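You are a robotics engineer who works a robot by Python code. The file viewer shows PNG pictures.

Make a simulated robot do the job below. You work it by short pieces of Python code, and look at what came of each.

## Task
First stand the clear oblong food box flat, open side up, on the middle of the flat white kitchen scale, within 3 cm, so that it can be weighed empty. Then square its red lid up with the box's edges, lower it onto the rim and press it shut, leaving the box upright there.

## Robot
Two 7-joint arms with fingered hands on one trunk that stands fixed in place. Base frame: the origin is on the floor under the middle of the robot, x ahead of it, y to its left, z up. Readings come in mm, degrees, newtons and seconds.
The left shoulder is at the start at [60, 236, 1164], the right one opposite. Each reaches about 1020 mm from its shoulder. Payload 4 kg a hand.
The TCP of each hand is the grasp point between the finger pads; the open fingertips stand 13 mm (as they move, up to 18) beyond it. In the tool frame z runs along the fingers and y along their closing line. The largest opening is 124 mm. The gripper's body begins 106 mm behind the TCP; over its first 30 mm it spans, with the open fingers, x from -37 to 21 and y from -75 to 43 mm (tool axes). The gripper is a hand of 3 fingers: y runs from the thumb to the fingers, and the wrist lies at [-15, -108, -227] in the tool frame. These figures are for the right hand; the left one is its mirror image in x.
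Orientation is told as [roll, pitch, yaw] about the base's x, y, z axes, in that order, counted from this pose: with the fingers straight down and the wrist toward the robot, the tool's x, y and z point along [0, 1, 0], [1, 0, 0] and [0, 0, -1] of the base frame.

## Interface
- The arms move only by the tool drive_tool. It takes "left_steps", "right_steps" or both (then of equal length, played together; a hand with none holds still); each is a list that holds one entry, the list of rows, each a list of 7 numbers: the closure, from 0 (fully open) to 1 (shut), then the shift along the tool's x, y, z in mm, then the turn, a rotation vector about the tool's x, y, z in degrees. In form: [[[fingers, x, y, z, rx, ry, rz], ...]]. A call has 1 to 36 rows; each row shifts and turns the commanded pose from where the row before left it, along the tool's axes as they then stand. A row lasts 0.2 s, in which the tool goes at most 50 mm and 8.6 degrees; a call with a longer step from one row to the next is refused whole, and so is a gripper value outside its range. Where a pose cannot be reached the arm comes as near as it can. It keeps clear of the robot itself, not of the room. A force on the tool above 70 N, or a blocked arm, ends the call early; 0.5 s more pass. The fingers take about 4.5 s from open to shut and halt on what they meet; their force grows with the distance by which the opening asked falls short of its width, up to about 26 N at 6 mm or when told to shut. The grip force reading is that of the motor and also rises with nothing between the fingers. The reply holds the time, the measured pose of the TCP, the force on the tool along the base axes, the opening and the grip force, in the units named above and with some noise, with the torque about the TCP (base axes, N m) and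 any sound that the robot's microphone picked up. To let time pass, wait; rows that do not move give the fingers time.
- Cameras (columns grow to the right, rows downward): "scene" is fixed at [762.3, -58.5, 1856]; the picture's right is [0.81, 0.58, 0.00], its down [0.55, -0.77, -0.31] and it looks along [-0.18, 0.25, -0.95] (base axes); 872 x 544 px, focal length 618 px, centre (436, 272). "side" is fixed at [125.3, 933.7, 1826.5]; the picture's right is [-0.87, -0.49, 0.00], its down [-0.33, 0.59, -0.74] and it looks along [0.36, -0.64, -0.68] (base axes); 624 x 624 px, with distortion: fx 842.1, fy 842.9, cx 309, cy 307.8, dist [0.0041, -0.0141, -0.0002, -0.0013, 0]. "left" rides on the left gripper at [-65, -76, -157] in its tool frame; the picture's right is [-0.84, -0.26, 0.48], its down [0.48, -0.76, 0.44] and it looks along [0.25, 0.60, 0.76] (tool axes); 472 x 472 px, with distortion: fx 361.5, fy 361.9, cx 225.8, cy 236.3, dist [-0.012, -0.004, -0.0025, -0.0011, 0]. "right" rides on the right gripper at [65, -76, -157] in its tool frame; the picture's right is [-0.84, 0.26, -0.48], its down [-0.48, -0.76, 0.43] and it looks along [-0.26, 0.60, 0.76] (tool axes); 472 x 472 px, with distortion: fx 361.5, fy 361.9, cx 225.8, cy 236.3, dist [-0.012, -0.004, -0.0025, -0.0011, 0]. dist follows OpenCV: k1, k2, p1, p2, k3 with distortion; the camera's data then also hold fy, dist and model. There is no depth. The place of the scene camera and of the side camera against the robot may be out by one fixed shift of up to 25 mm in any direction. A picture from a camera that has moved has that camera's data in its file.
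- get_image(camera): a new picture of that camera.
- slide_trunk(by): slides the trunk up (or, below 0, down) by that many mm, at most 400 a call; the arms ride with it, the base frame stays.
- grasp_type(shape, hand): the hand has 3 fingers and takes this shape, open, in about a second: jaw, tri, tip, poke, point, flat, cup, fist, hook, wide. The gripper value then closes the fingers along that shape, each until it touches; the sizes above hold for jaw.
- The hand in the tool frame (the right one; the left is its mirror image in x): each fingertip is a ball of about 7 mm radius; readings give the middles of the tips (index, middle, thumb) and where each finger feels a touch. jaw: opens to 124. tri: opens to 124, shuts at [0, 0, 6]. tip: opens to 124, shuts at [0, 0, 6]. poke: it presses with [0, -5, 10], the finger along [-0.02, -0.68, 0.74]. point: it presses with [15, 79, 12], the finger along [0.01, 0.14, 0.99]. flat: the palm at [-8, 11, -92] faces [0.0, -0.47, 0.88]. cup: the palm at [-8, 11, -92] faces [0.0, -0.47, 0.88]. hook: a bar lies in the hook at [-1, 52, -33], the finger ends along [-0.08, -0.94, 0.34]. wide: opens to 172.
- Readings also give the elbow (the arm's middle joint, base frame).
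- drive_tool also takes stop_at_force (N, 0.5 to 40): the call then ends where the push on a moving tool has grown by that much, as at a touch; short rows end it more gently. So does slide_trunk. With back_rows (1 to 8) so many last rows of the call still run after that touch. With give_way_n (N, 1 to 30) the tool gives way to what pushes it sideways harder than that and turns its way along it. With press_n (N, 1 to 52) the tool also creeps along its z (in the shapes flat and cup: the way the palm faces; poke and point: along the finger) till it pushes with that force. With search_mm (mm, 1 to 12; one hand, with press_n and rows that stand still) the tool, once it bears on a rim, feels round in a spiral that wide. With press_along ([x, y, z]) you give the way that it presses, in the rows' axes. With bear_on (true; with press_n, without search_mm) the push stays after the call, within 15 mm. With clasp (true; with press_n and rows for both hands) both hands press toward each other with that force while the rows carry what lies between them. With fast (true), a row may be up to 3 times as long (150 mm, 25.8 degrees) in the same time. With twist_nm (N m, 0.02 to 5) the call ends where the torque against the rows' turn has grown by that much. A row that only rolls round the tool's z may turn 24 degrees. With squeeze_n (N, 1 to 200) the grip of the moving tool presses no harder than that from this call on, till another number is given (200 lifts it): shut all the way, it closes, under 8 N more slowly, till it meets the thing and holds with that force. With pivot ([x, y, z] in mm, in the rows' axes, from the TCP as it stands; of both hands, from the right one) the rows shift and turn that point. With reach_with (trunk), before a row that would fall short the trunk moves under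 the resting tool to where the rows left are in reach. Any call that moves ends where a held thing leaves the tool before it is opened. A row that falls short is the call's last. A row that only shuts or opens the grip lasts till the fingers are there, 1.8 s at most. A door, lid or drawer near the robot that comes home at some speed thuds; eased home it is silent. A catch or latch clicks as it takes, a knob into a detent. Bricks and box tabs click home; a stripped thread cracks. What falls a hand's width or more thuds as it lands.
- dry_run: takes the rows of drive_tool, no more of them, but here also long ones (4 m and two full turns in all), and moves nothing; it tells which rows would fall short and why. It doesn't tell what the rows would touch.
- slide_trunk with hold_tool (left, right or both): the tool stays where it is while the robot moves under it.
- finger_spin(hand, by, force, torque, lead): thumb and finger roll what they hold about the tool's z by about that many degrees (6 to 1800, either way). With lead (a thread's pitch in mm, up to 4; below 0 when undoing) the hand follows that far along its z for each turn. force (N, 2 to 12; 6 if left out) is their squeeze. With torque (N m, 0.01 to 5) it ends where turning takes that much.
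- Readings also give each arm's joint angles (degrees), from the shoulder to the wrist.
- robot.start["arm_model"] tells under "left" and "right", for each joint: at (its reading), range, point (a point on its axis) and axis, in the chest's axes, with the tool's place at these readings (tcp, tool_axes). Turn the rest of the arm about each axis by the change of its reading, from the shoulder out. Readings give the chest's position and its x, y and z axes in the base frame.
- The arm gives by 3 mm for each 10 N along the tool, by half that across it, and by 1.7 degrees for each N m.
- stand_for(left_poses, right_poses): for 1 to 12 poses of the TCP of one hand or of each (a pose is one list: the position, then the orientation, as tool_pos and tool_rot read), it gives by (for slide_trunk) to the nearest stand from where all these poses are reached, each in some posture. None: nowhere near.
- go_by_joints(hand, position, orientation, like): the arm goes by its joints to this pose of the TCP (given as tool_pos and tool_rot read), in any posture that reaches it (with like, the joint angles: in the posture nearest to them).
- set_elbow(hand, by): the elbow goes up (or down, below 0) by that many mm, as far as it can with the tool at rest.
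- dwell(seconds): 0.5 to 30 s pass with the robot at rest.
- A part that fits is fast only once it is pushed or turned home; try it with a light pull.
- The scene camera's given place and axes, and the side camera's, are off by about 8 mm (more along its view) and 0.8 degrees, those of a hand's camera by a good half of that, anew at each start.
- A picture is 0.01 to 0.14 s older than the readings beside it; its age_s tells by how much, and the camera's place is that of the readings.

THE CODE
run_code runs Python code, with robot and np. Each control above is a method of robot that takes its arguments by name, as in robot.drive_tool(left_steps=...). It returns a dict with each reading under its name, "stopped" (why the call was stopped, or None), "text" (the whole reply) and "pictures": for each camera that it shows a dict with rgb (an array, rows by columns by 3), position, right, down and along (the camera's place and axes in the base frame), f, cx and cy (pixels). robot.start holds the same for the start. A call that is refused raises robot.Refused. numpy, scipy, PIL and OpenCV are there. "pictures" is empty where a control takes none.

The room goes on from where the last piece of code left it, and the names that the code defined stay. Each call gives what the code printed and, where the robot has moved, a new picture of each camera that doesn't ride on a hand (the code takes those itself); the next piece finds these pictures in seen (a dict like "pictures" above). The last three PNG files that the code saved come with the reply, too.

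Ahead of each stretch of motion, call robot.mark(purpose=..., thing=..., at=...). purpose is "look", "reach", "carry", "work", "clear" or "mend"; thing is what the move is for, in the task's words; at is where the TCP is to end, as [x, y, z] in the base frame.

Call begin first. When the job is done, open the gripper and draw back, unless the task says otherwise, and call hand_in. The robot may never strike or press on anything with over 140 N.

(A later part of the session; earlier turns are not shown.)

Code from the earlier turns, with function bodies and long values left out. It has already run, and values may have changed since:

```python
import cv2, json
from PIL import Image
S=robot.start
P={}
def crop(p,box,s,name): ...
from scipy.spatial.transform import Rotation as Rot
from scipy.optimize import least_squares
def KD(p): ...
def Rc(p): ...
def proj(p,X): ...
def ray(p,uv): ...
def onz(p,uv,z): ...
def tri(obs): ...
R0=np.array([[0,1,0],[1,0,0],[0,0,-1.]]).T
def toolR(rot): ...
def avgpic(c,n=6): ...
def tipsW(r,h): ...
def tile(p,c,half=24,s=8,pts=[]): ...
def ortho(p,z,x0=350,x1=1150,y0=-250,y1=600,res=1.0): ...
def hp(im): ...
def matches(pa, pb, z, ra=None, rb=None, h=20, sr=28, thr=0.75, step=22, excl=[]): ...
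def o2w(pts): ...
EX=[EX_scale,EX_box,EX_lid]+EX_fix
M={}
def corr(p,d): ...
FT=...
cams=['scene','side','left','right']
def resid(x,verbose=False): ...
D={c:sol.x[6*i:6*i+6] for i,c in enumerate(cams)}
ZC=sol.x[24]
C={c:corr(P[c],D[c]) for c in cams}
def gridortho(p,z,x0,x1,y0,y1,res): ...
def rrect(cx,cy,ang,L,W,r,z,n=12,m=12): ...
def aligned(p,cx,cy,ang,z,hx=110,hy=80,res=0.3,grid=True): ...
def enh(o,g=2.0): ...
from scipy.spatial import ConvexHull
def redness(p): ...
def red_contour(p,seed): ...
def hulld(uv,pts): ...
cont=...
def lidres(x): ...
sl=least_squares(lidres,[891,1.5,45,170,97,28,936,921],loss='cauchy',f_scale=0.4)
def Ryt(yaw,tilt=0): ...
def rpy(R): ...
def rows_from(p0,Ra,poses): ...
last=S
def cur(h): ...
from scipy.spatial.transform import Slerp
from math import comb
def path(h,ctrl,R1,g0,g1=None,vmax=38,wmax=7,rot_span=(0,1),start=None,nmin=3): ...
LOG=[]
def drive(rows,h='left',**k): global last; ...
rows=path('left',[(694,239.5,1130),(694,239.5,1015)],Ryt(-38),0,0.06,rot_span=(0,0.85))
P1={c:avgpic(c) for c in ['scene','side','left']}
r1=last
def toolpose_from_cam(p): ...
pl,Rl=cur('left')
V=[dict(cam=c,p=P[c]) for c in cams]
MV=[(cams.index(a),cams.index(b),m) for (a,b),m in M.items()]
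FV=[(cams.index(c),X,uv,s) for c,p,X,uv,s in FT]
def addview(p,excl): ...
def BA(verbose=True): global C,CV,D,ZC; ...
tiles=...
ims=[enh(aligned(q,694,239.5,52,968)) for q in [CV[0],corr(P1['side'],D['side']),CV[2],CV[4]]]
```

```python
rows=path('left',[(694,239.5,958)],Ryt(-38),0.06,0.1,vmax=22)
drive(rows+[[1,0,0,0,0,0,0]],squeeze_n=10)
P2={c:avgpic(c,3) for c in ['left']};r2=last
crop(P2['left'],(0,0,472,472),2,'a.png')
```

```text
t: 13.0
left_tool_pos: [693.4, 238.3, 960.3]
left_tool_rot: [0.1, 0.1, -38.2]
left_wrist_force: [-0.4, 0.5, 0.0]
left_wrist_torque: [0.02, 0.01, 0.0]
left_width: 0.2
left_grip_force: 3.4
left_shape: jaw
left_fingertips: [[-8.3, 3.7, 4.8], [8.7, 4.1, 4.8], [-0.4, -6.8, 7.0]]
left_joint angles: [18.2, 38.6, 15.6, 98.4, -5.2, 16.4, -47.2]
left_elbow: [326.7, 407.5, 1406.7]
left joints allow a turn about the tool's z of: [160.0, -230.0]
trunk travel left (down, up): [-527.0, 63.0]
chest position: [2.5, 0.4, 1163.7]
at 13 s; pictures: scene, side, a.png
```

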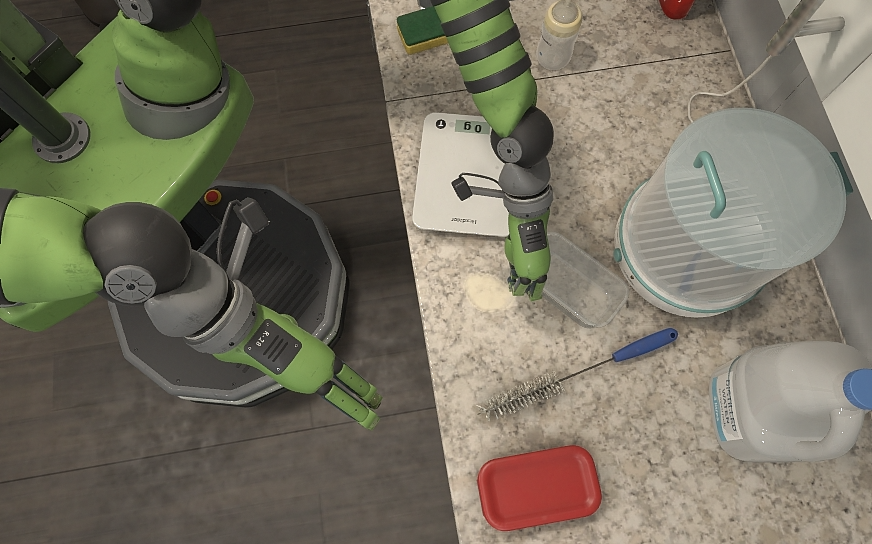

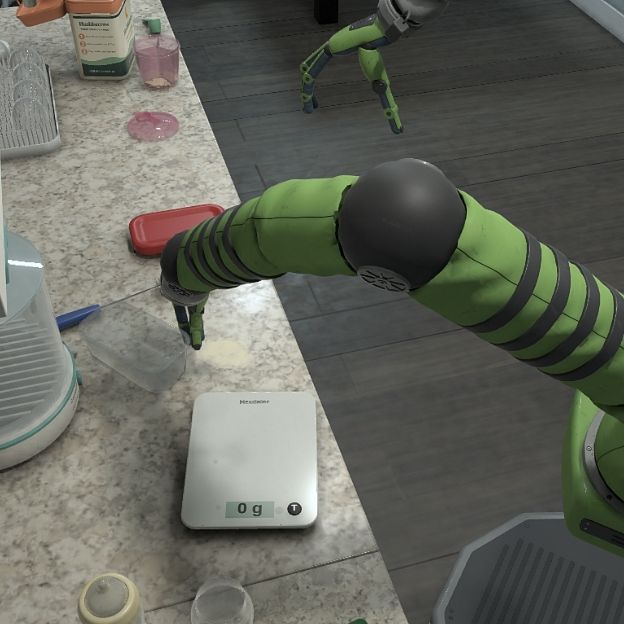

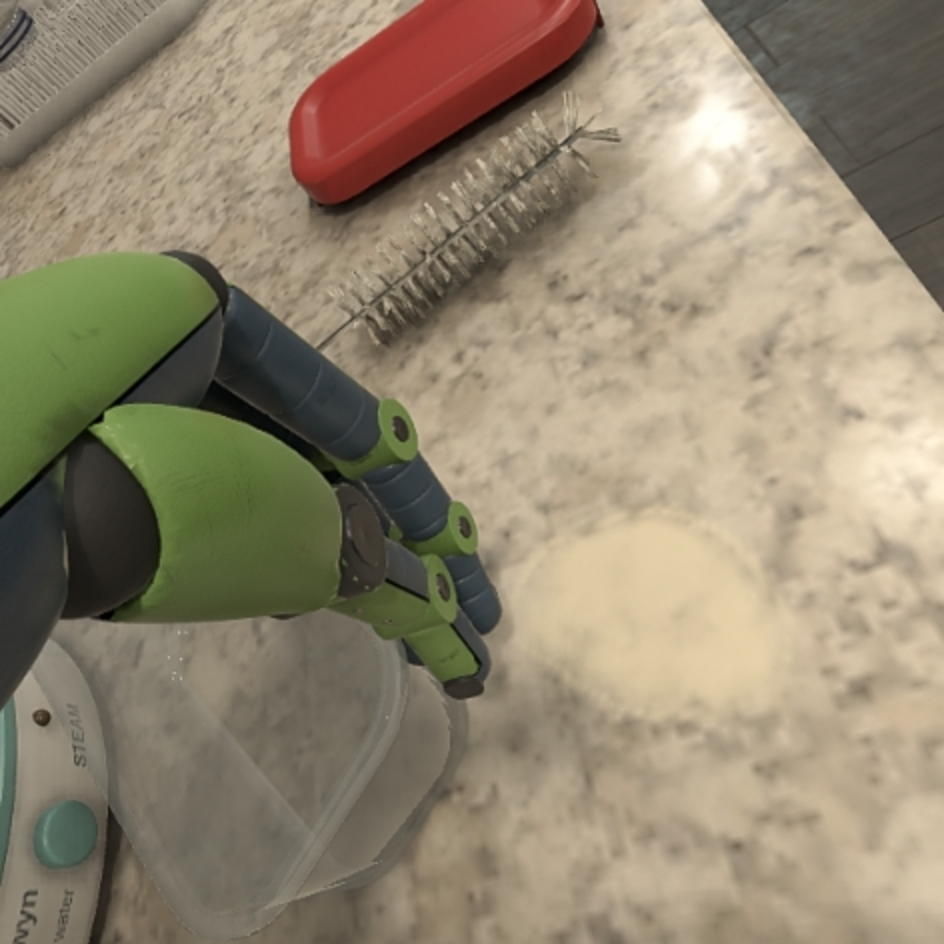

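```python
print(r2['text']);print(np.array(rows))
P2={c:avgpic(c) for c in ['scene','side','left']}
crop(P2['scene'],(450,210,690,380),5,'a.png')
crop(P2['side'],(40,270,270,410),5,'b.png')
im=Image.fromarray(enh(P2['left']['rgb'],2)).crop((0,270,280,472));im.resize((im.width*4,im.height*4),Image.BICUBIC).save('c.png')
```

```text
t: 13.0
left_tool_pos: [693.4, 238.3, 960.3]
left_tool_rot: [0.1, 0.1, -38.2]
left_wrist_force: [-0.4, 0.5, 0.0]
left_wrist_torque: [0.02, 0.01, 0.0]
left_width: 0.2
left_grip_force: 3.4
left_shape: jaw
left_fingertips: [[-8.3, 3.7, 4.8], [8.7, 4.1, 4.8], [-0.4, -6.8, 7.0]]
left_joint angles: [18.2, 38.6, 15.6, 98.4, -5.2, 16.4, -47.2]
left_elbow: [326.7, 407.5, 1406.7]
right_tool_pos: [597.2, -58.0, 1201.6]
right_tool_rot: [-0.1, 0.0, 0.0]
right_wrist_force: [-0.7, 0.4, -0.5]
right_wrist_torque: [-0.01, 0.0, 0.01]
right_width: 123.8
right_grip_force: 0.1
right_shape: jaw
right_fingertips: [[7.9, 68.8, 5.5], [-9.3, 69.1, 4.8], [-0.2, -68.9, 2.0]]
right_joint angles: [-26.2, 17.9, 4.3, 105.6, -54.0, 43.5, 59.7]
right_elbow: [203.4, -294.6, 1529.8]
left joints allow a turn about the tool's z of: [160.0, -230.0]
trunk travel left (down, up): [-527.0, 63.0]
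chest position: [2.5, 0.4, 1163.7]
chest axes: [[1.0, 0.0, -0.0022], [0.0, 1.0, -0.0005], [0.0022, 0.0005, 1.0]]
[[ 0.07 -0.26 -0.12  9.25 -0.   -0.03  0.05]
 [ 0.08 -0.57 -0.26 20.35 -0.   -0.07  0.1 ]
 [ 0.09 -0.54 -0.26 20.35 -0.   -0.07  0.1 ]
 [ 0.1  -0.24 -0.12  9.25 -0.   -0.03  0.05]]
at 13 s; pictures: a.png, b.png, c.png
```

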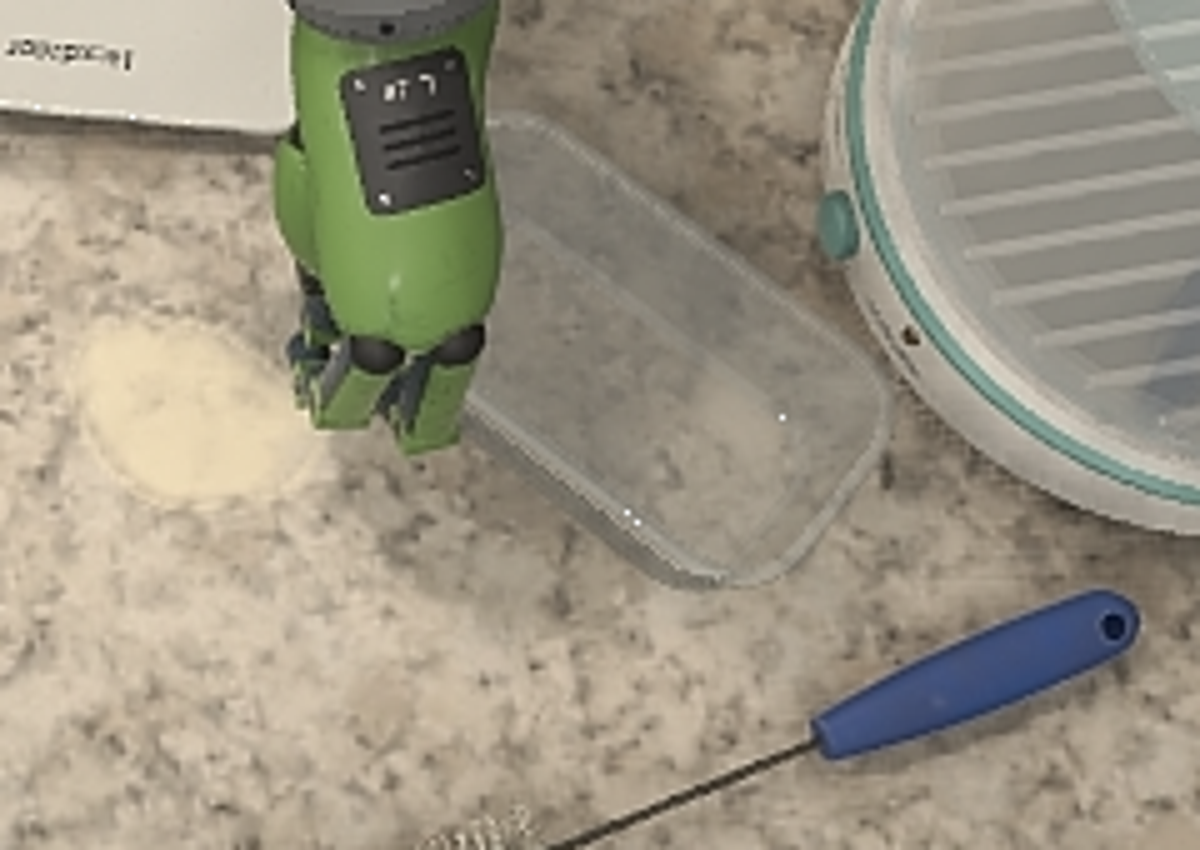

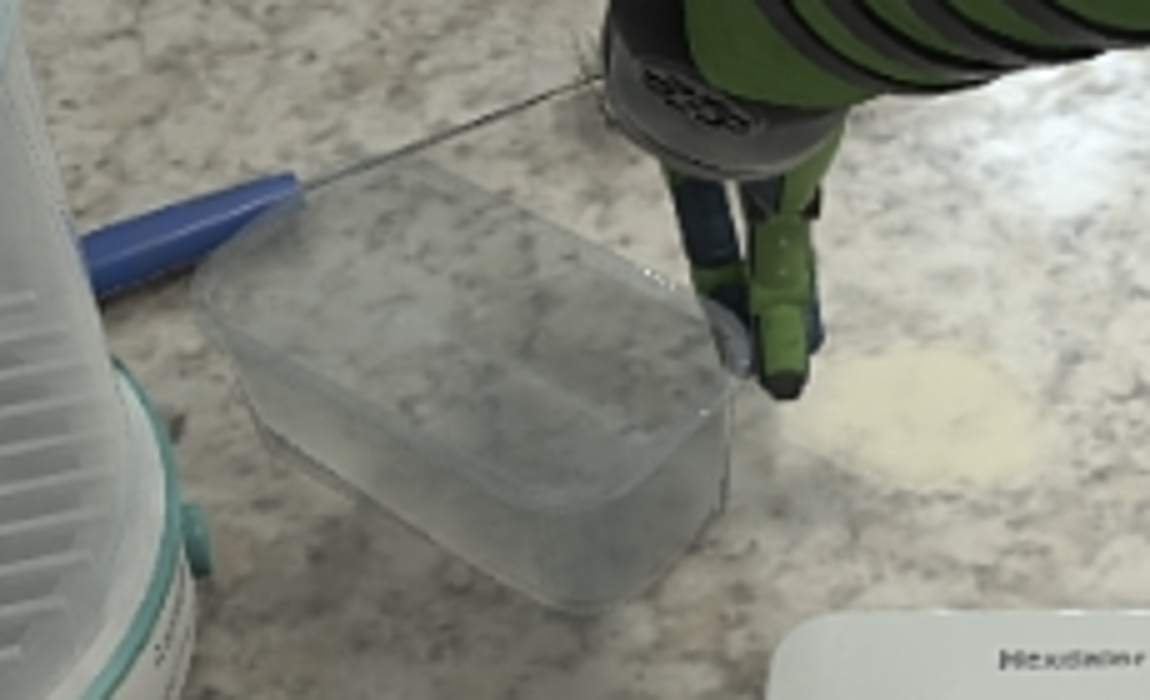

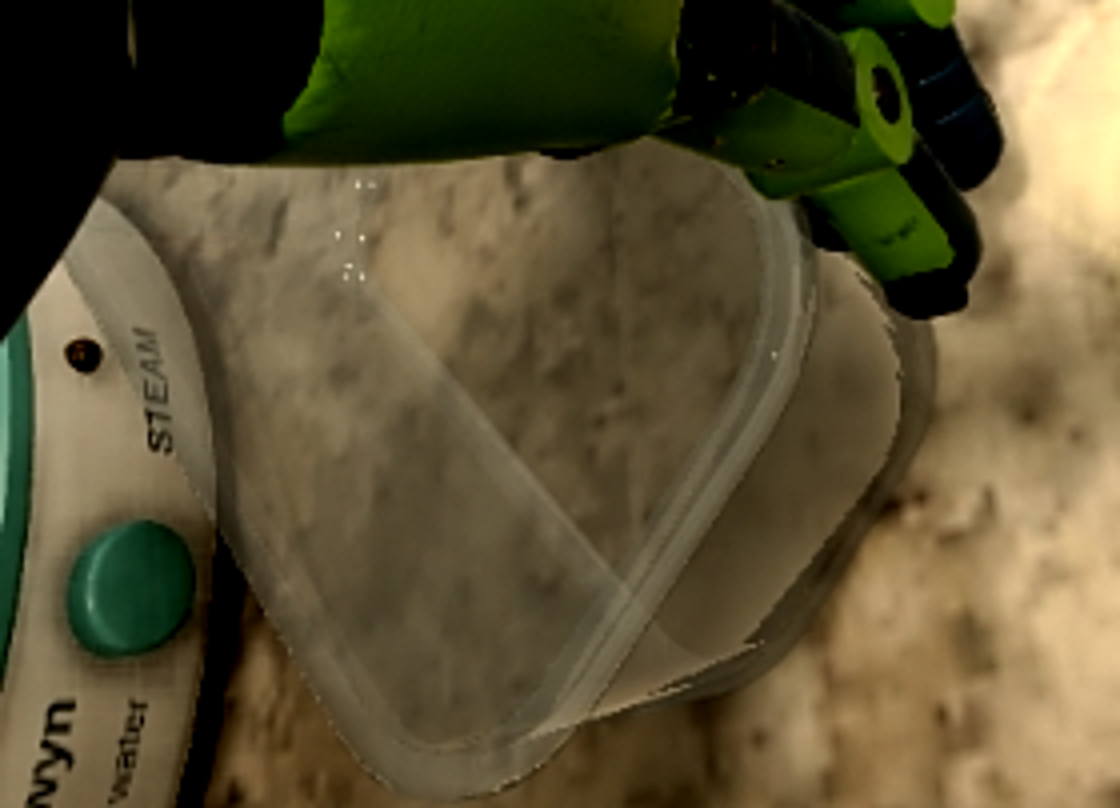

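```python
Q2={c:corr(P2[c],D[c]) for c in P2}
def cp(o,s,pts): return np.array(pts)/s+np.array(o)-.5
obs=[(Q2['scene'],cp((450,210),5,[(520,110),(600,155),(700,225),(800,300),(870,365),(890,420),(860,490),(810,555),(750,587),(690,575)])),
(Q2['side'],cp((40,270),5,[(190,292),(240,235),(420,156),(500,195),(600,243),(700,293),(750,350)])),
(Q2['left'],cp((0,270),4,[(100,197),(190,300),(812,250),(800,375),(700,535),(600,700),(540,775),(450,800),(340,730),(240,570)]))]
def sdf(Pw,cx,cy,an,L,W,r):
    a=np.radians(an);d=Pw[:,:2]-[cx,cy];u=np.abs(d@[np.cos(a),np.sin(a)])-(L/2-r);v=np.abs(d@[-np.sin(a),np.cos(a)])-(W/2-r)
    return np.hypot(np.maximum(u,0),np.maximum(v,0))+np.minimum(np.maximum(u,v),0)-r
def fres(x): return np.concatenate([sdf(onz(q,uv,x[3]),x[0],x[1],x[2],161.5,90.5,25) for q,uv in obs])
sb=least_squares(fres,[782,262,-5,968],loss='cauchy');print(sb.x,fres(sb.x))
ims=[enh(aligned(Q2[c],*sb.x)) for c in Q2]+[enh(aligned(Q2['side'],*sb.x[:3],ZC))]
Image.fromarray(np.vstack([np.hstack(ims[:2]),np.hstack(ims[2:])])).save('a.png')
print(tri([(C['scene'],(716,213)),(C['left'],(172,72))]),tri([(C['scene'],(698,163)),(C['left'],(141,125))]))
zt=tri([(C['scene'],(716,213)),(C['left'],(172,72))])[0][2]
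def circ(W):
    s=least_squares(lambda x:np.hypot(W[:,0]-x[0],W[:,1]-x[1])-x[2],[890,470,120]);return s.x
for z in (zt,zt-10):print(z,circ(onz(C['scene'],[(665,172),(700,117),(745,108),(820,140),(846,200),(780,268),(700,240)],z)))
print(circ(onz(C['scene'],[(616,235),(630,277),(665,305),(700,312),(740,300)],955)))
print('button',tri([(Q2['scene'],(617,255)),(Q2['left'],(32,417))]))
```

```text
[766.88 280.42  -4.22 967.69] [  0.23   0.83   1.75   1.34  -1.14  -0.18   2.02   1.95  -0.03  -0.09   1.07   1.1    0.4   -0.13   0.29   0.05  -2.11 -12.27 -15.65   0.92   2.27
   1.86   2.55   2.04  -0.35  -0.61  -0.01]
(array([ 866.17,  380.58, 1158.43]), [array([ 0.2, -0.2]), array([ 0.3, -0. ])]) (array([ 815.26,  428.44, 1160.11]), [array([ 0.4, -0.5]), array([ 0.7, -0. ])])
1158.4262182660184 [887.68 444.43 111.17]
1148.4262182660184 [889.41 451.73 112.75]
[883.75 443.28 115.04]
button (array([803.65, 366.31, 935.47]), [array([-0. ,  0.1]), array([-0.1,  0.1])])
at 13 s; pictures: a.png
```

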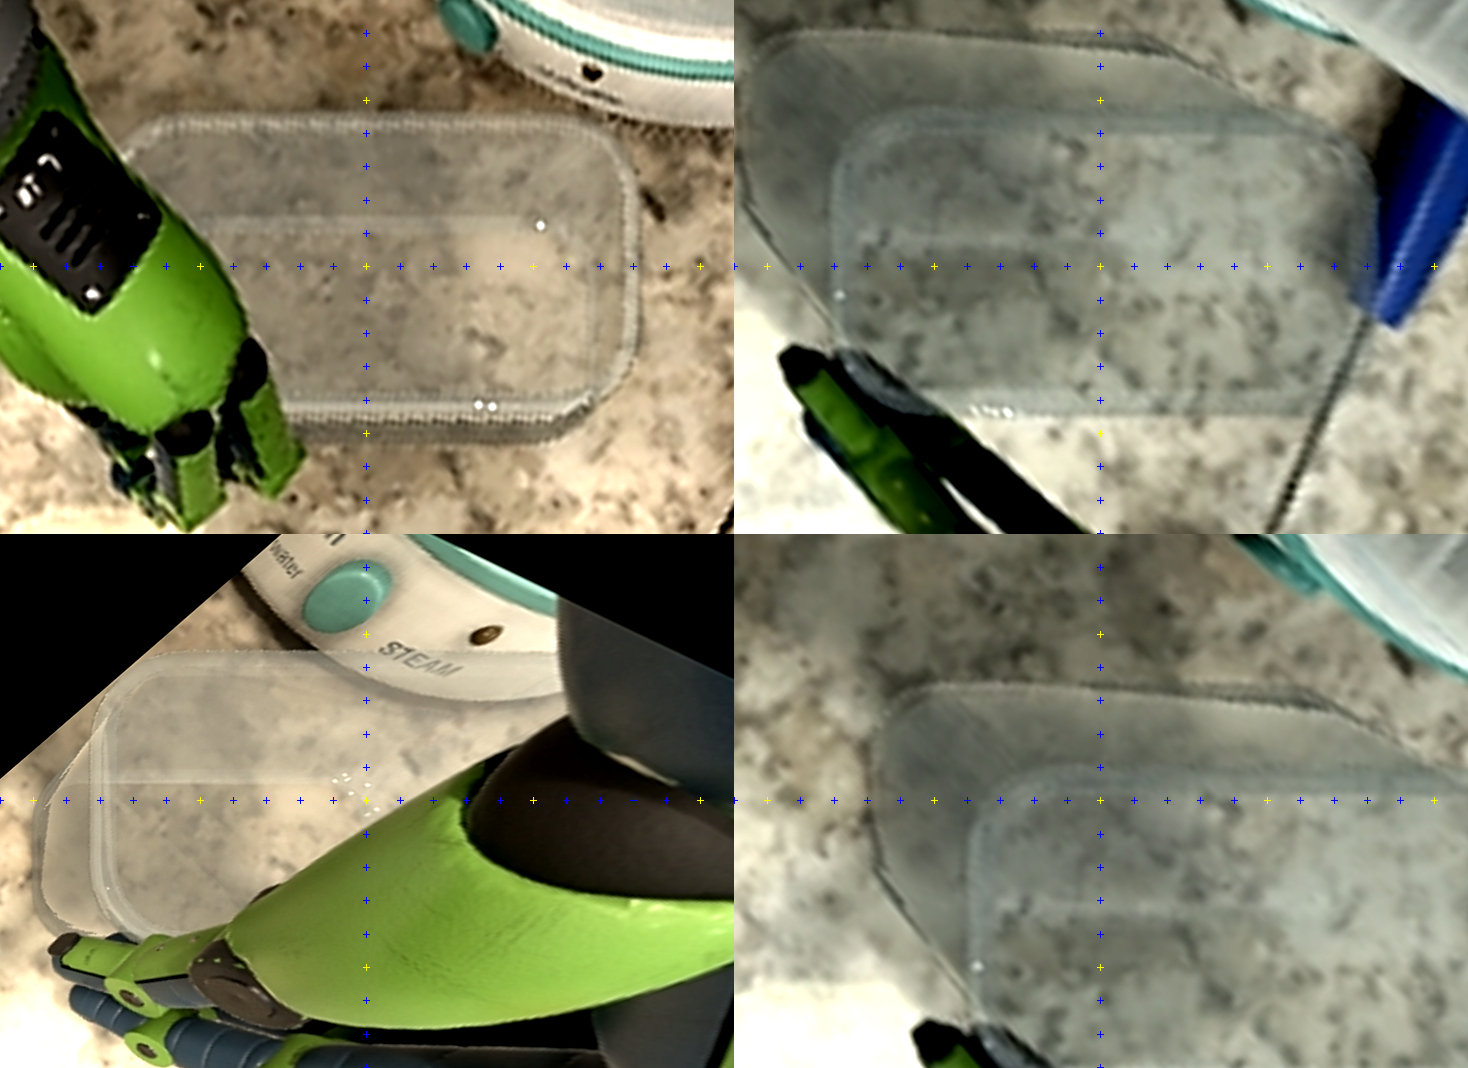

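```python
def overlay(q,box,s,curves=[],balls=[],gam=0.7):
    im=np.array(Image.fromarray(q['rgb']).crop(box).resize(((box[2]-box[0])*s,(box[3]-box[1])*s),Image.BICUBIC))
    im=(255*(im/255.)**gam).astype(np.uint8)
    f=lambda X:((proj(q,X)-box[:2]+.5)*s)
    for X,col in curves:
        for u in f(X):cv2.circle(im,(int(round(u[0])),int(round(u[1]))),1,col,-1)
    for X in balls:
        u=f(X)[0];cv2.circle(im,(int(u[0]),int(u[1])),int(7*s*q['f']/((X-q['position'])@q['along'])),(255,0,0),1)
    return im
cv_=[(rrect(*sb.x[:3],161.5,90.5,25,967.7),(255,0,0)),(rrect(*sb.x[:3],145,74,18,ZC),(0,0,255))]
T=tipsW(r2,'left')
a=overlay(Q2['side'],(150,305,220,375),10);b=overlay(Q2['side'],(150,305,220,375),10,cv_,T)
c=overlay(Q2['left'],(160,275,260,375),7);d=overlay(Q2['left'],(160,275,260,375),7,cv_,T)
Image.fromarray(np.vstack([np.hstack([a,b]),np.hstack([c,d])])).save('a.png')
Image.fromarray(overlay(Q2['side'],(60,280,220,400),7,cv_,T,1)).save('b.png')
Image.fromarray(overlay(Q2['left'],(0,270,280,472),4,cv_,T,1)).save('c.png')
```

```text
at 13 s; pictures: a.png, b.png, c.png
```

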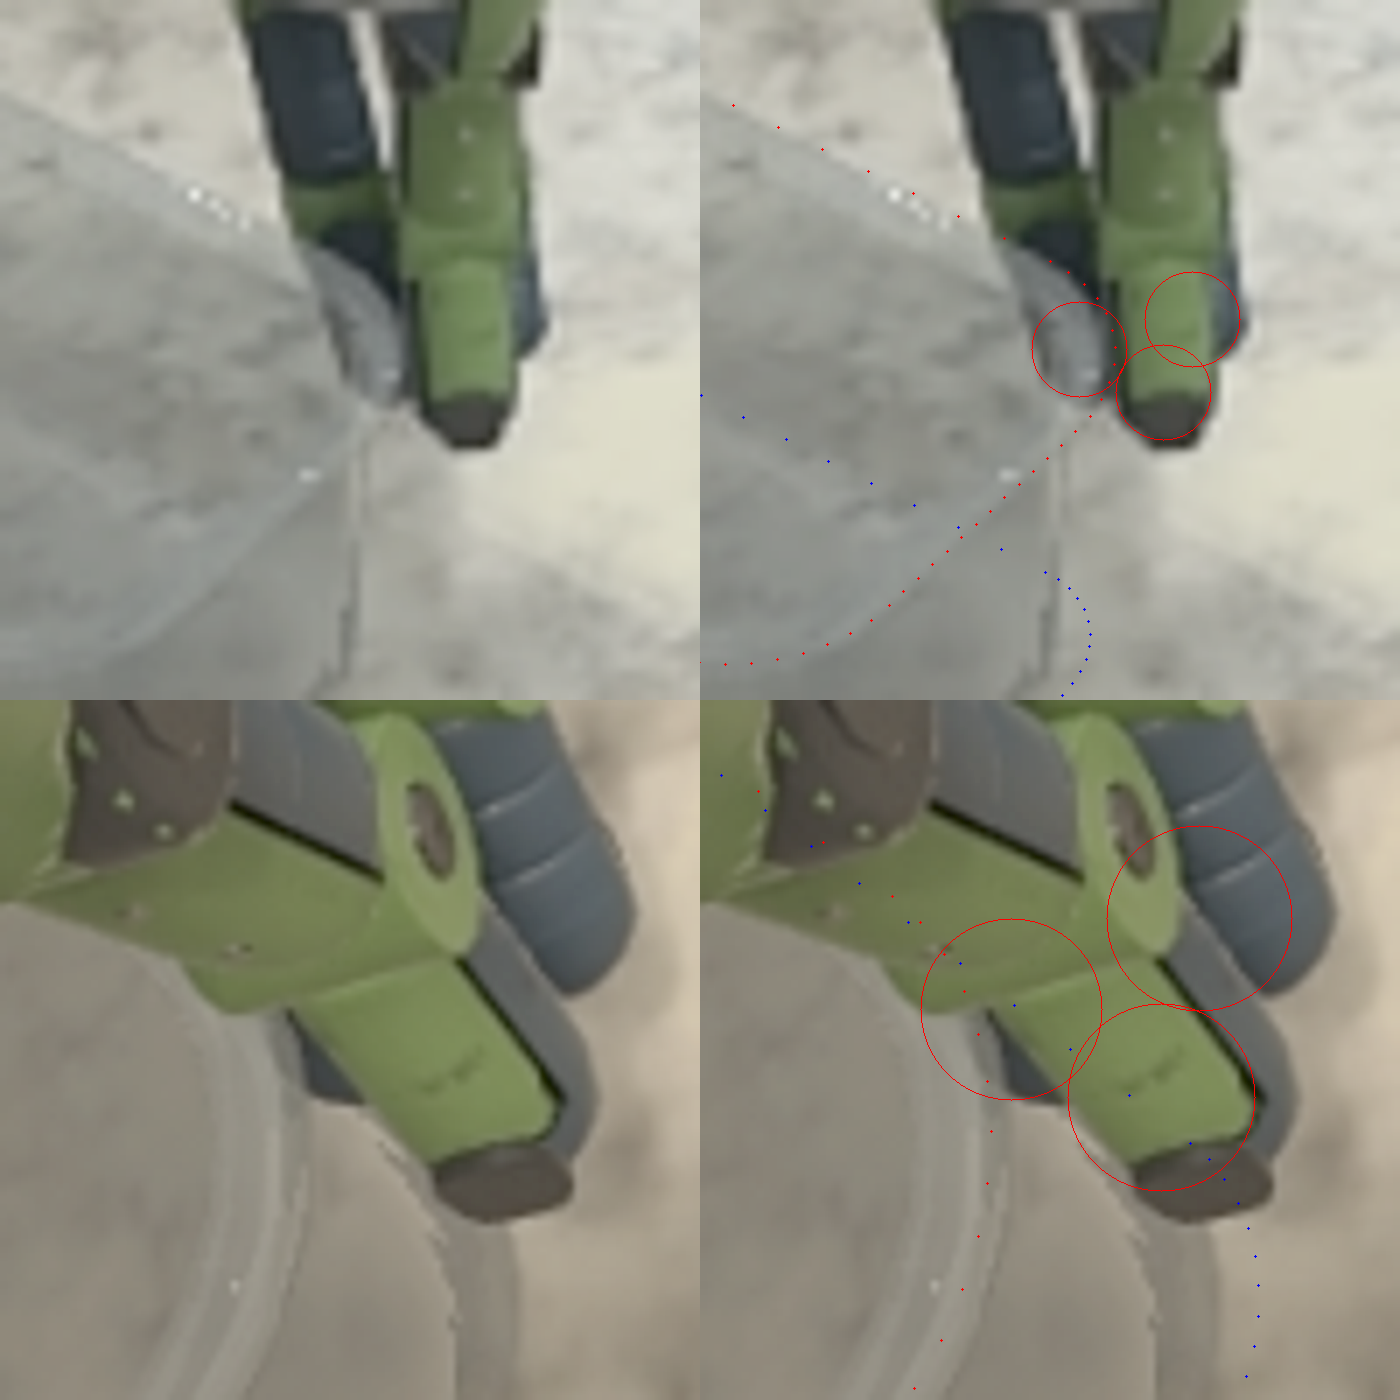

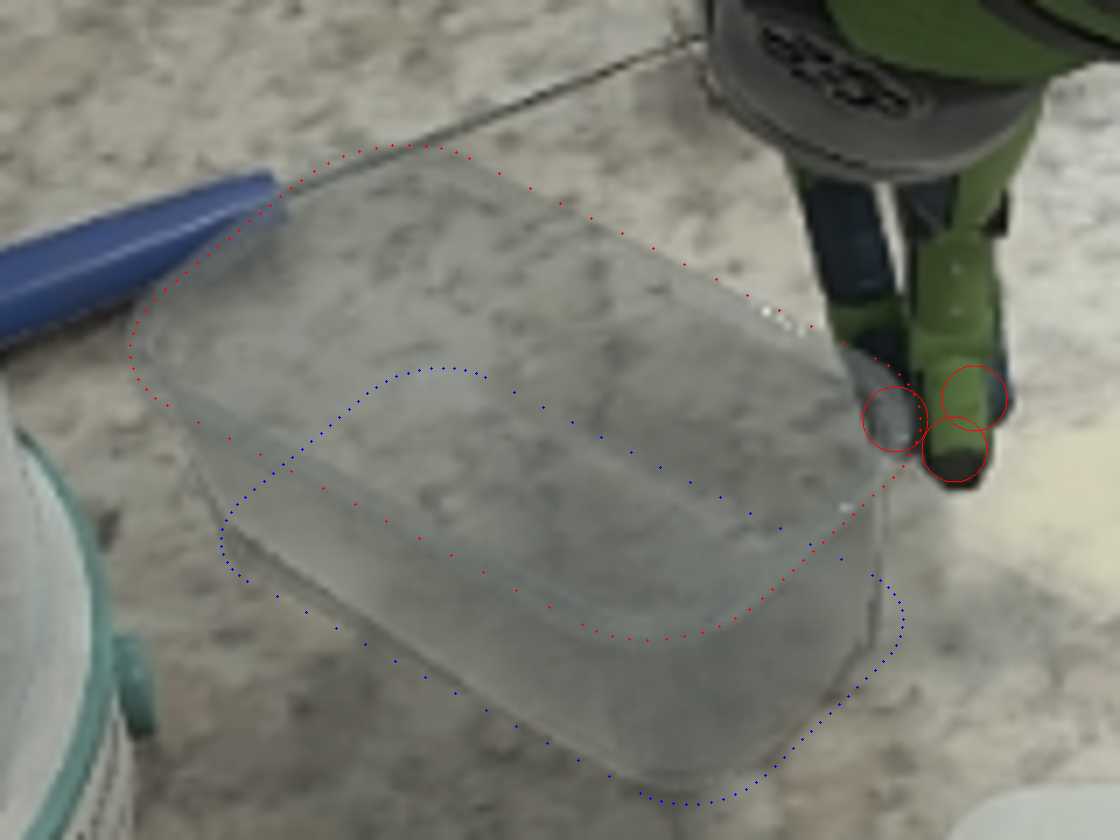

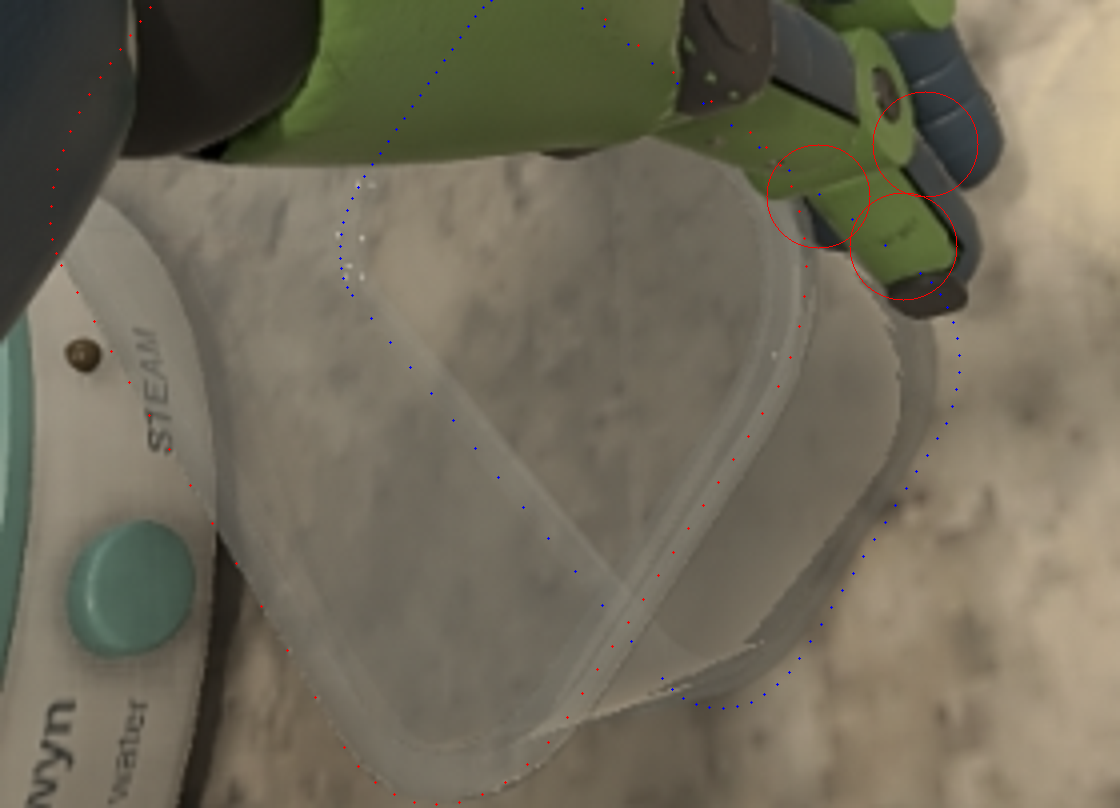

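```python
BXY=np.array([766.7,280.8]);Rg=Ryt(-94.2,24)
robot.mark(purpose='mend',thing='clear oblong food box',at=[766.7,280.8,956])
rows=path('left',[(678,219,963),(670,210,1040),(745,272,1035),(*BXY,1005)],Rg,1,vmax=14,wmax=7,rot_span=(0.25,1))
for i,r in enumerate(rows): r[0]=1 if i<2 else 0.08
print(len(rows),robot.dry_run(left_steps=[rows])['text'])
def trace(rows,h='left'):
    p,R=cur(h);out=[]
    for r in rows:
        p=p+R@r[1:4];R=R@Rot.from_rotvec(r[4:],degrees=True).as_matrix();out.append((p,R))
    return out
for p,R in trace(rows):
    w=p+R@[15,-108,-227];print(p,w,round(np.hypot(w[0]-886,w[1]-446)-115))
```

```text
18 every row is in reach
left fingertips at the last pose, as now bent (base frame): [[761.0, 278.0, 995.0], [776.0, 277.0, 1002.0], [770.0, 288.0, 996.0]]
[692.55 237.24 960.53] [ 617.02  315.26 1187.75] 184
[690.31 234.42 962.03] [ 614.78  312.44 1189.24] 187
[687.52 230.83 966.11] [ 611.99  308.85 1193.32] 191
[685.32 227.67 973.13] [ 609.79  305.69 1200.34] 195
[684.7  225.88 982.53] [ 609.17  303.9  1209.75] 196
[686.48 226.19 993.24] [ 610.76  304.62 1220.25] 194
[ 691.13  228.98 1003.72] [ 614.11  310.93 1229.04] 189
[ 698.4   234.05 1012.46] [ 620.46  319.85 1236.02] 179
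[ 707.46  240.64 1018.6 ] [ 629.07  330.5  1240.41] 167
[ 717.37  247.93 1022.06] [ 639.06  341.9  1242.18] 153
[ 727.41  255.27 1023.15] [ 649.65  353.25 1241.71] 139
[ 737.    262.16 1022.29] [ 660.22  363.89 1239.48] 125
[ 745.73  268.24 1019.94] [ 670.21  373.34 1235.96] 113
[ 753.23  273.22 1016.54] [ 679.11  381.21 1231.62] 102
[ 759.2   276.91 1012.62] [ 686.45  387.23 1227.  ] 93
[ 763.43  279.27 1008.86] [ 691.85  391.31 1222.74] 87
[ 765.9   280.46 1006.06] [ 695.1   393.56 1219.64] 83
[ 766.7  280.8 1005. ] [ 696.19  394.27 1218.48] 82
at 13 s; pictures: scene, side
```

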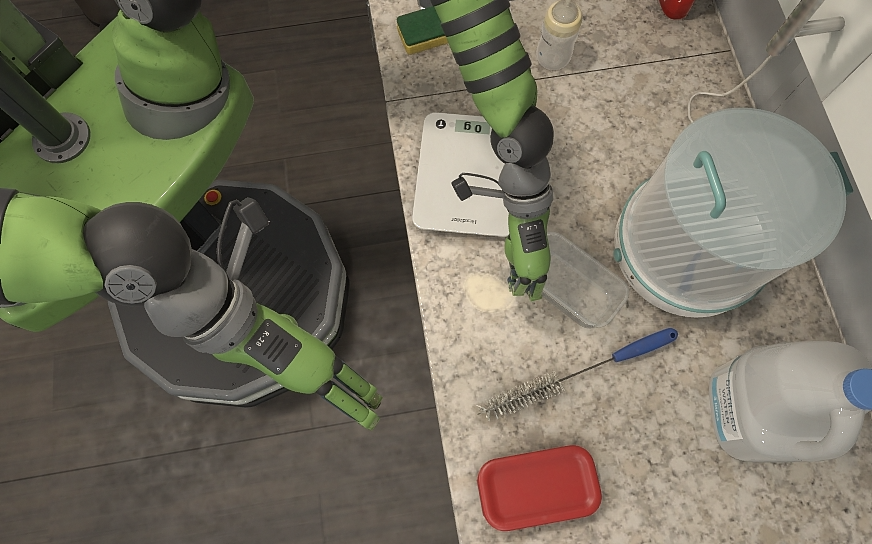

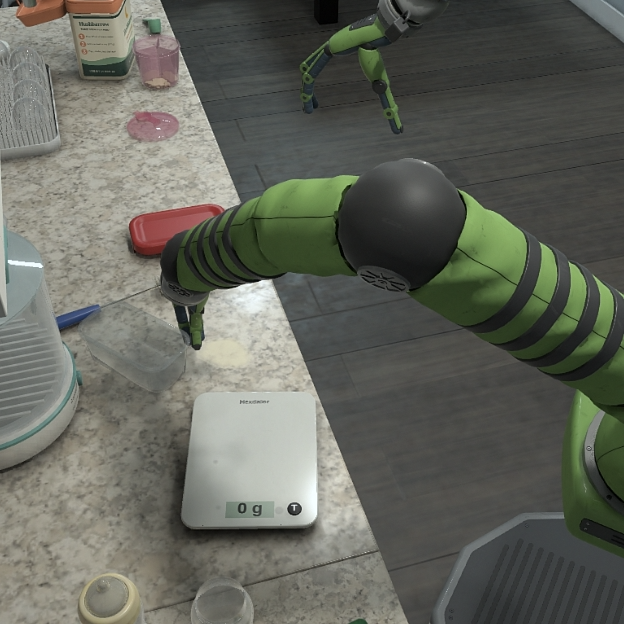

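```python
drive(rows);r3=last
P3={c:avgpic(c,4) for c in ['scene','side','left']};Q3={c:corr(P3[c],D[c]) for c in P3}
Image.fromarray(overlay(Q3['left'],(0,0,472,472),2,cv_[:1],tipsW(r3,'left'),1)).save('a.png')
```

```text
t: 17.1
left_tool_pos: [766.4, 281.6, 1002.8]
left_tool_rot: [23.9, -0.4, -94.4]
left_wrist_force: [0.4, -0.3, 0.1]
left_wrist_torque: [0.02, 0.01, 0.01]
left_width: 113.8
left_grip_force: 0.1
left_shape: jaw
left_fingertips: [[-7.7, 63.8, 4.5], [9.1, 64.1, 5.0], [-0.4, -64.5, 3.6]]
left_joint angles: [36.8, 52.1, 44.6, 75.6, -14.9, 48.5, -106.7]
left_elbow: [339.4, 478.7, 1309.0]
left joints allow a turn about the tool's z of: [110.0, -360.0]
trunk travel left (down, up): [-527.0, 63.0]
chest position: [2.7, 0.7, 1163.7]
at 17 s; pictures: scene, side, a.png
```

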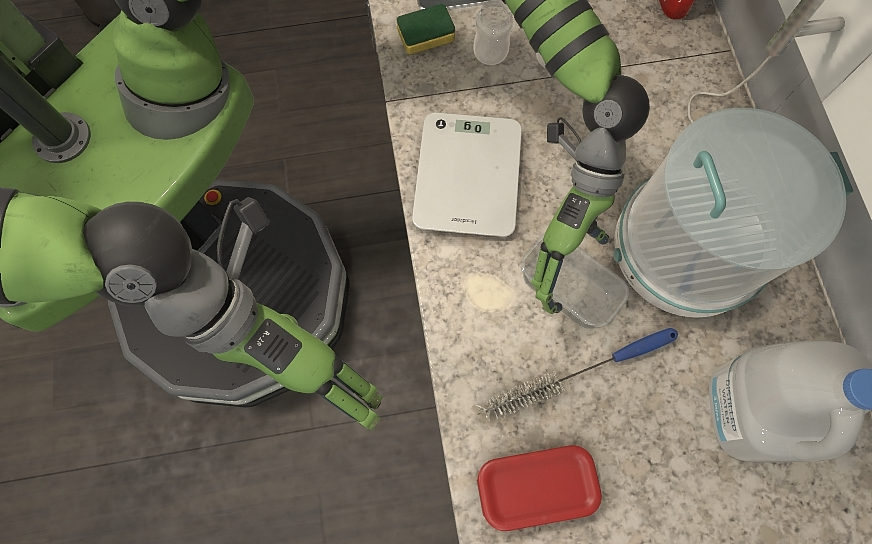

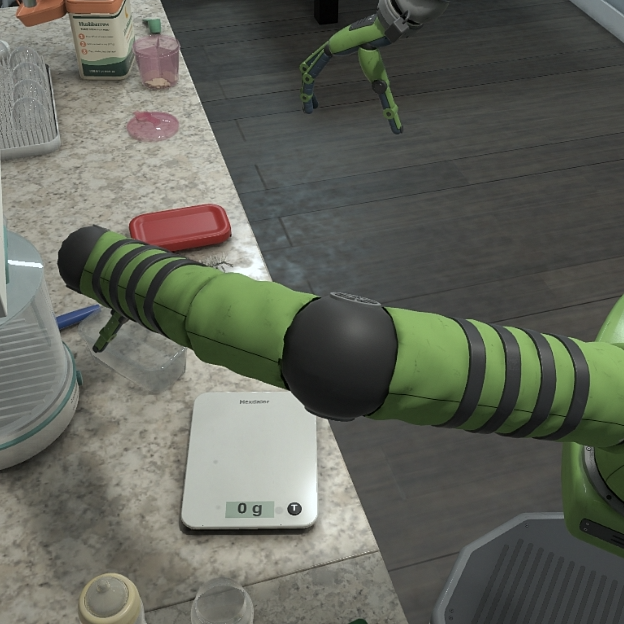

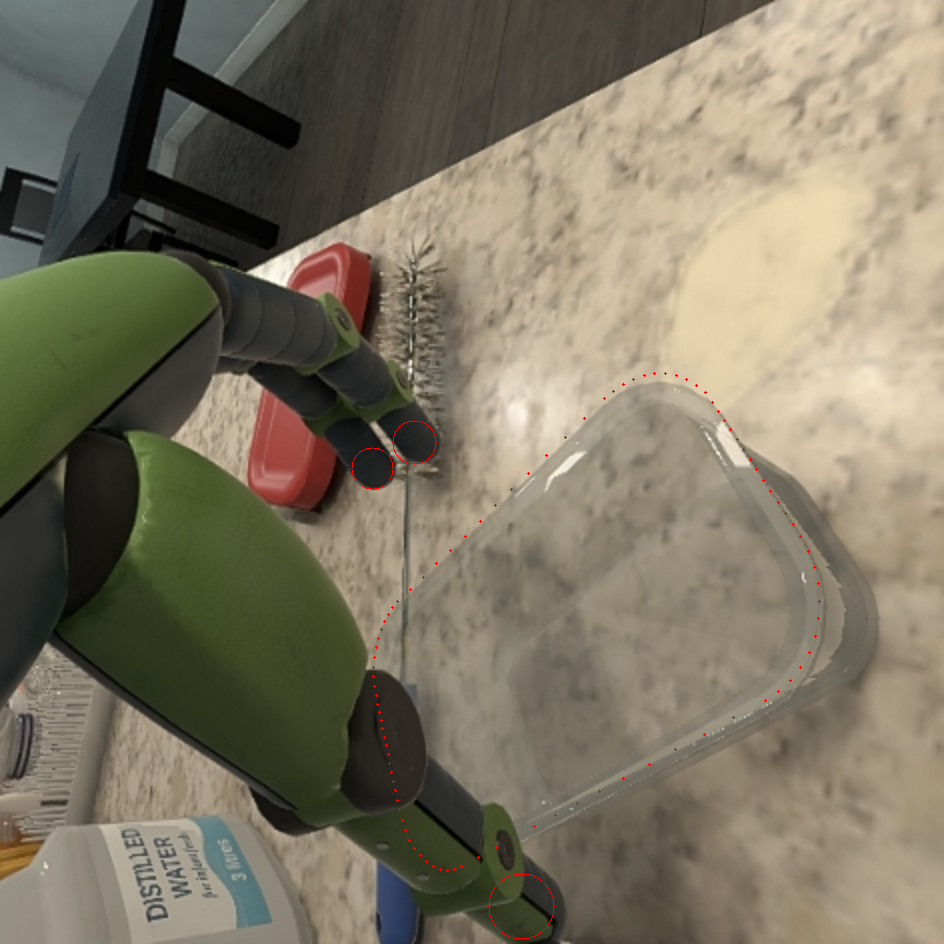

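```python
rows=path('left',[(766.5,281.5,956)],Rg,0.08,0.12,vmax=18)
drive(rows);r4=last
P4={c:avgpic(c,3) for c in ['left']};Q4={c:corr(P4[c],D[c]) for c in P4}
Image.fromarray(overlay(Q4['left'],(0,0,472,472),2,cv_[:1],tipsW(r4,'left'),1)).save('a.png')
for rr,pp in [(r2,P2),(r3,P3),(r4,P4)]:
    print((pp['left']['position']-rr['left_tool_pos'])@toolR(rr['left_tool_rot']))
```

```text
t: 18.3
left_tool_pos: [766.0, 281.2, 954.0]
left_tool_rot: [24.1, -0.1, -93.9]
left_wrist_force: [0.3, 0.7, -0.3]
left_wrist_torque: [0.01, -0.02, -0.01]
left_width: 109.2
left_grip_force: 0.0
left_shape: jaw
left_fingertips: [[-8.1, 62.4, 4.6], [9.1, 61.9, 4.6], [-0.1, -63.0, 3.3]]
left_joint angles: [37.6, 55.4, 43.3, 77.1, -16.2, 44.2, -108.3]
left_elbow: [349.9, 479.2, 1289.2]
left joints allow a turn about the tool's z of: [110.0, -360.0]
trunk travel left (down, up): [-527.0, 63.0]
chest position: [2.7, 0.8, 1163.8]
[ -66.04  -74.83 -155.09]
[ -65.52  -75.22 -157.47]
[ -65.7   -76.23 -157.27]
at 18 s; pictures: scene, side, a.png
```

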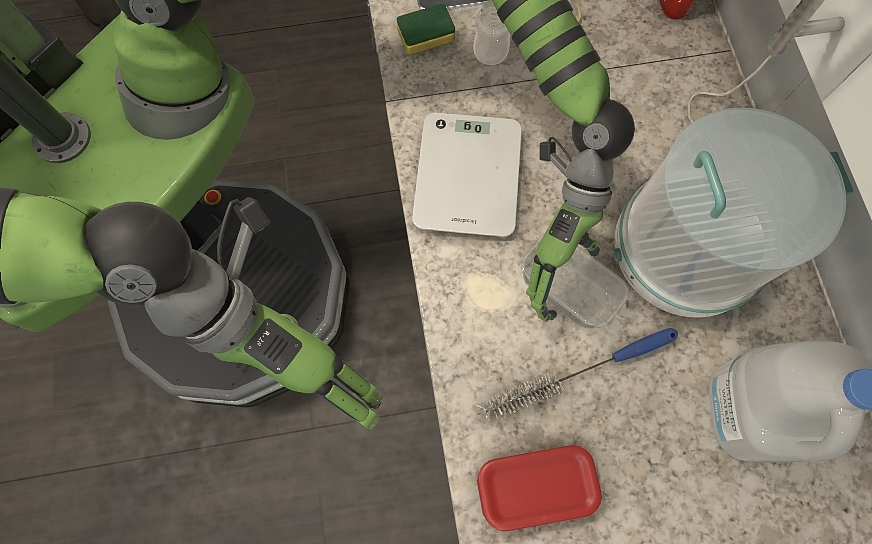

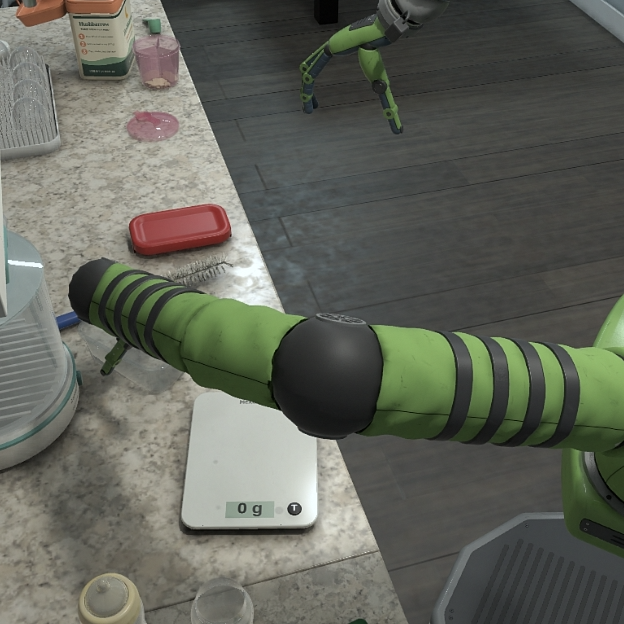

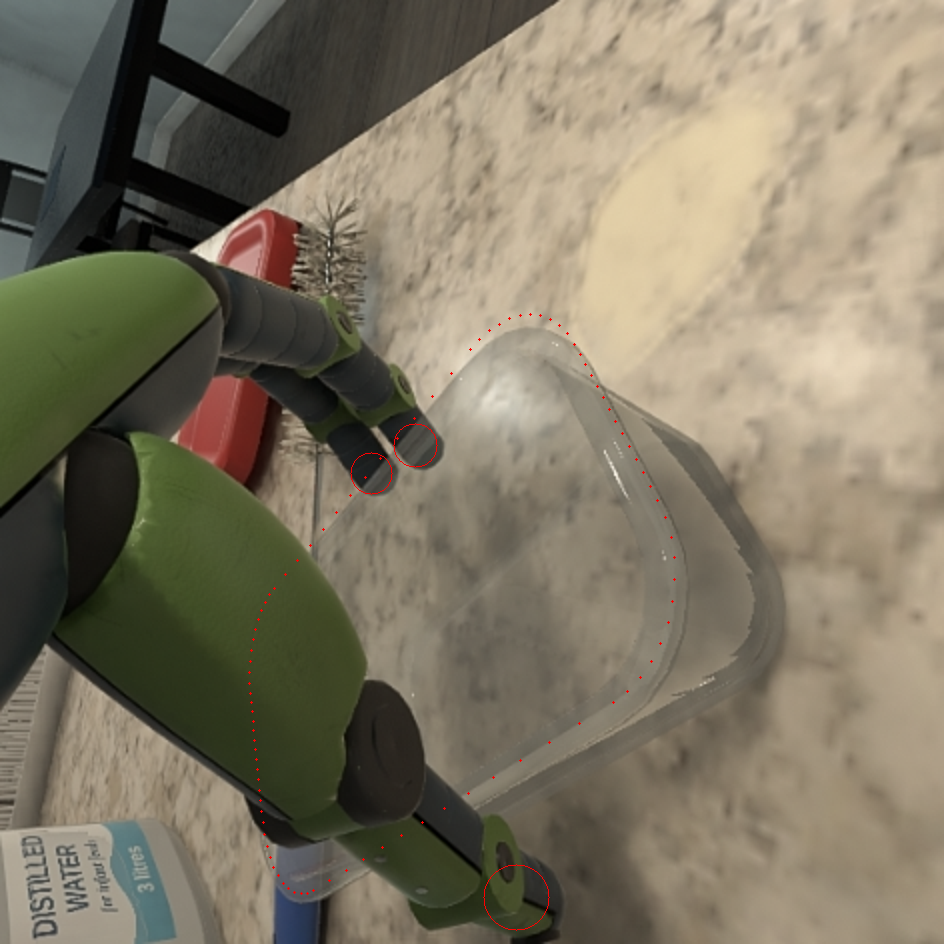

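```python
drive([[0.39,0,0,0,0,0,0]],squeeze_n=7);r5=last
P5={c:avgpic(c,3) for c in ['left']};Q5={c:corr(P5[c],D[c]) for c in P5}
Image.fromarray(overlay(Q5['left'],(0,0,472,472),2,cv_[:1],tipsW(r5,'left'),1)).save('a.png')
```

```text
t: 19.7
left_tool_pos: [764.4, 281.7, 955.5]
left_tool_rot: [24.2, 0.0, -93.9]
left_wrist_force: [0.2, 1.4, 2.7]
left_mean force: [-0.06, 0.41, 1.17]
left_wrist_torque: [-0.01, -0.01, -0.01]
left_width: 90.1
left_grip_force: 6.9
left_shape: jaw
left_fingertips: [[-7.9, 49.9, 4.0], [9.3, 50.7, 4.7], [-0.4, -54.9, 7.3]]
left_touch: [[-7.1, 44.8, 5.5], [9.2, 44.3, 4.7], [-2.4, -39.7, -18.2]]
left_joint angles: [37.5, 55.3, 43.2, 77.0, -16.2, 44.2, -108.3]
left_elbow: [349.8, 481.6, 1289.4]
left joints allow a turn about the tool's z of: [110.0, -360.0]
trunk travel left (down, up): [-527.0, 63.0]
chest position: [2.5, 0.7, 1163.8]
at 20 s; pictures: scene, side, a.png
```

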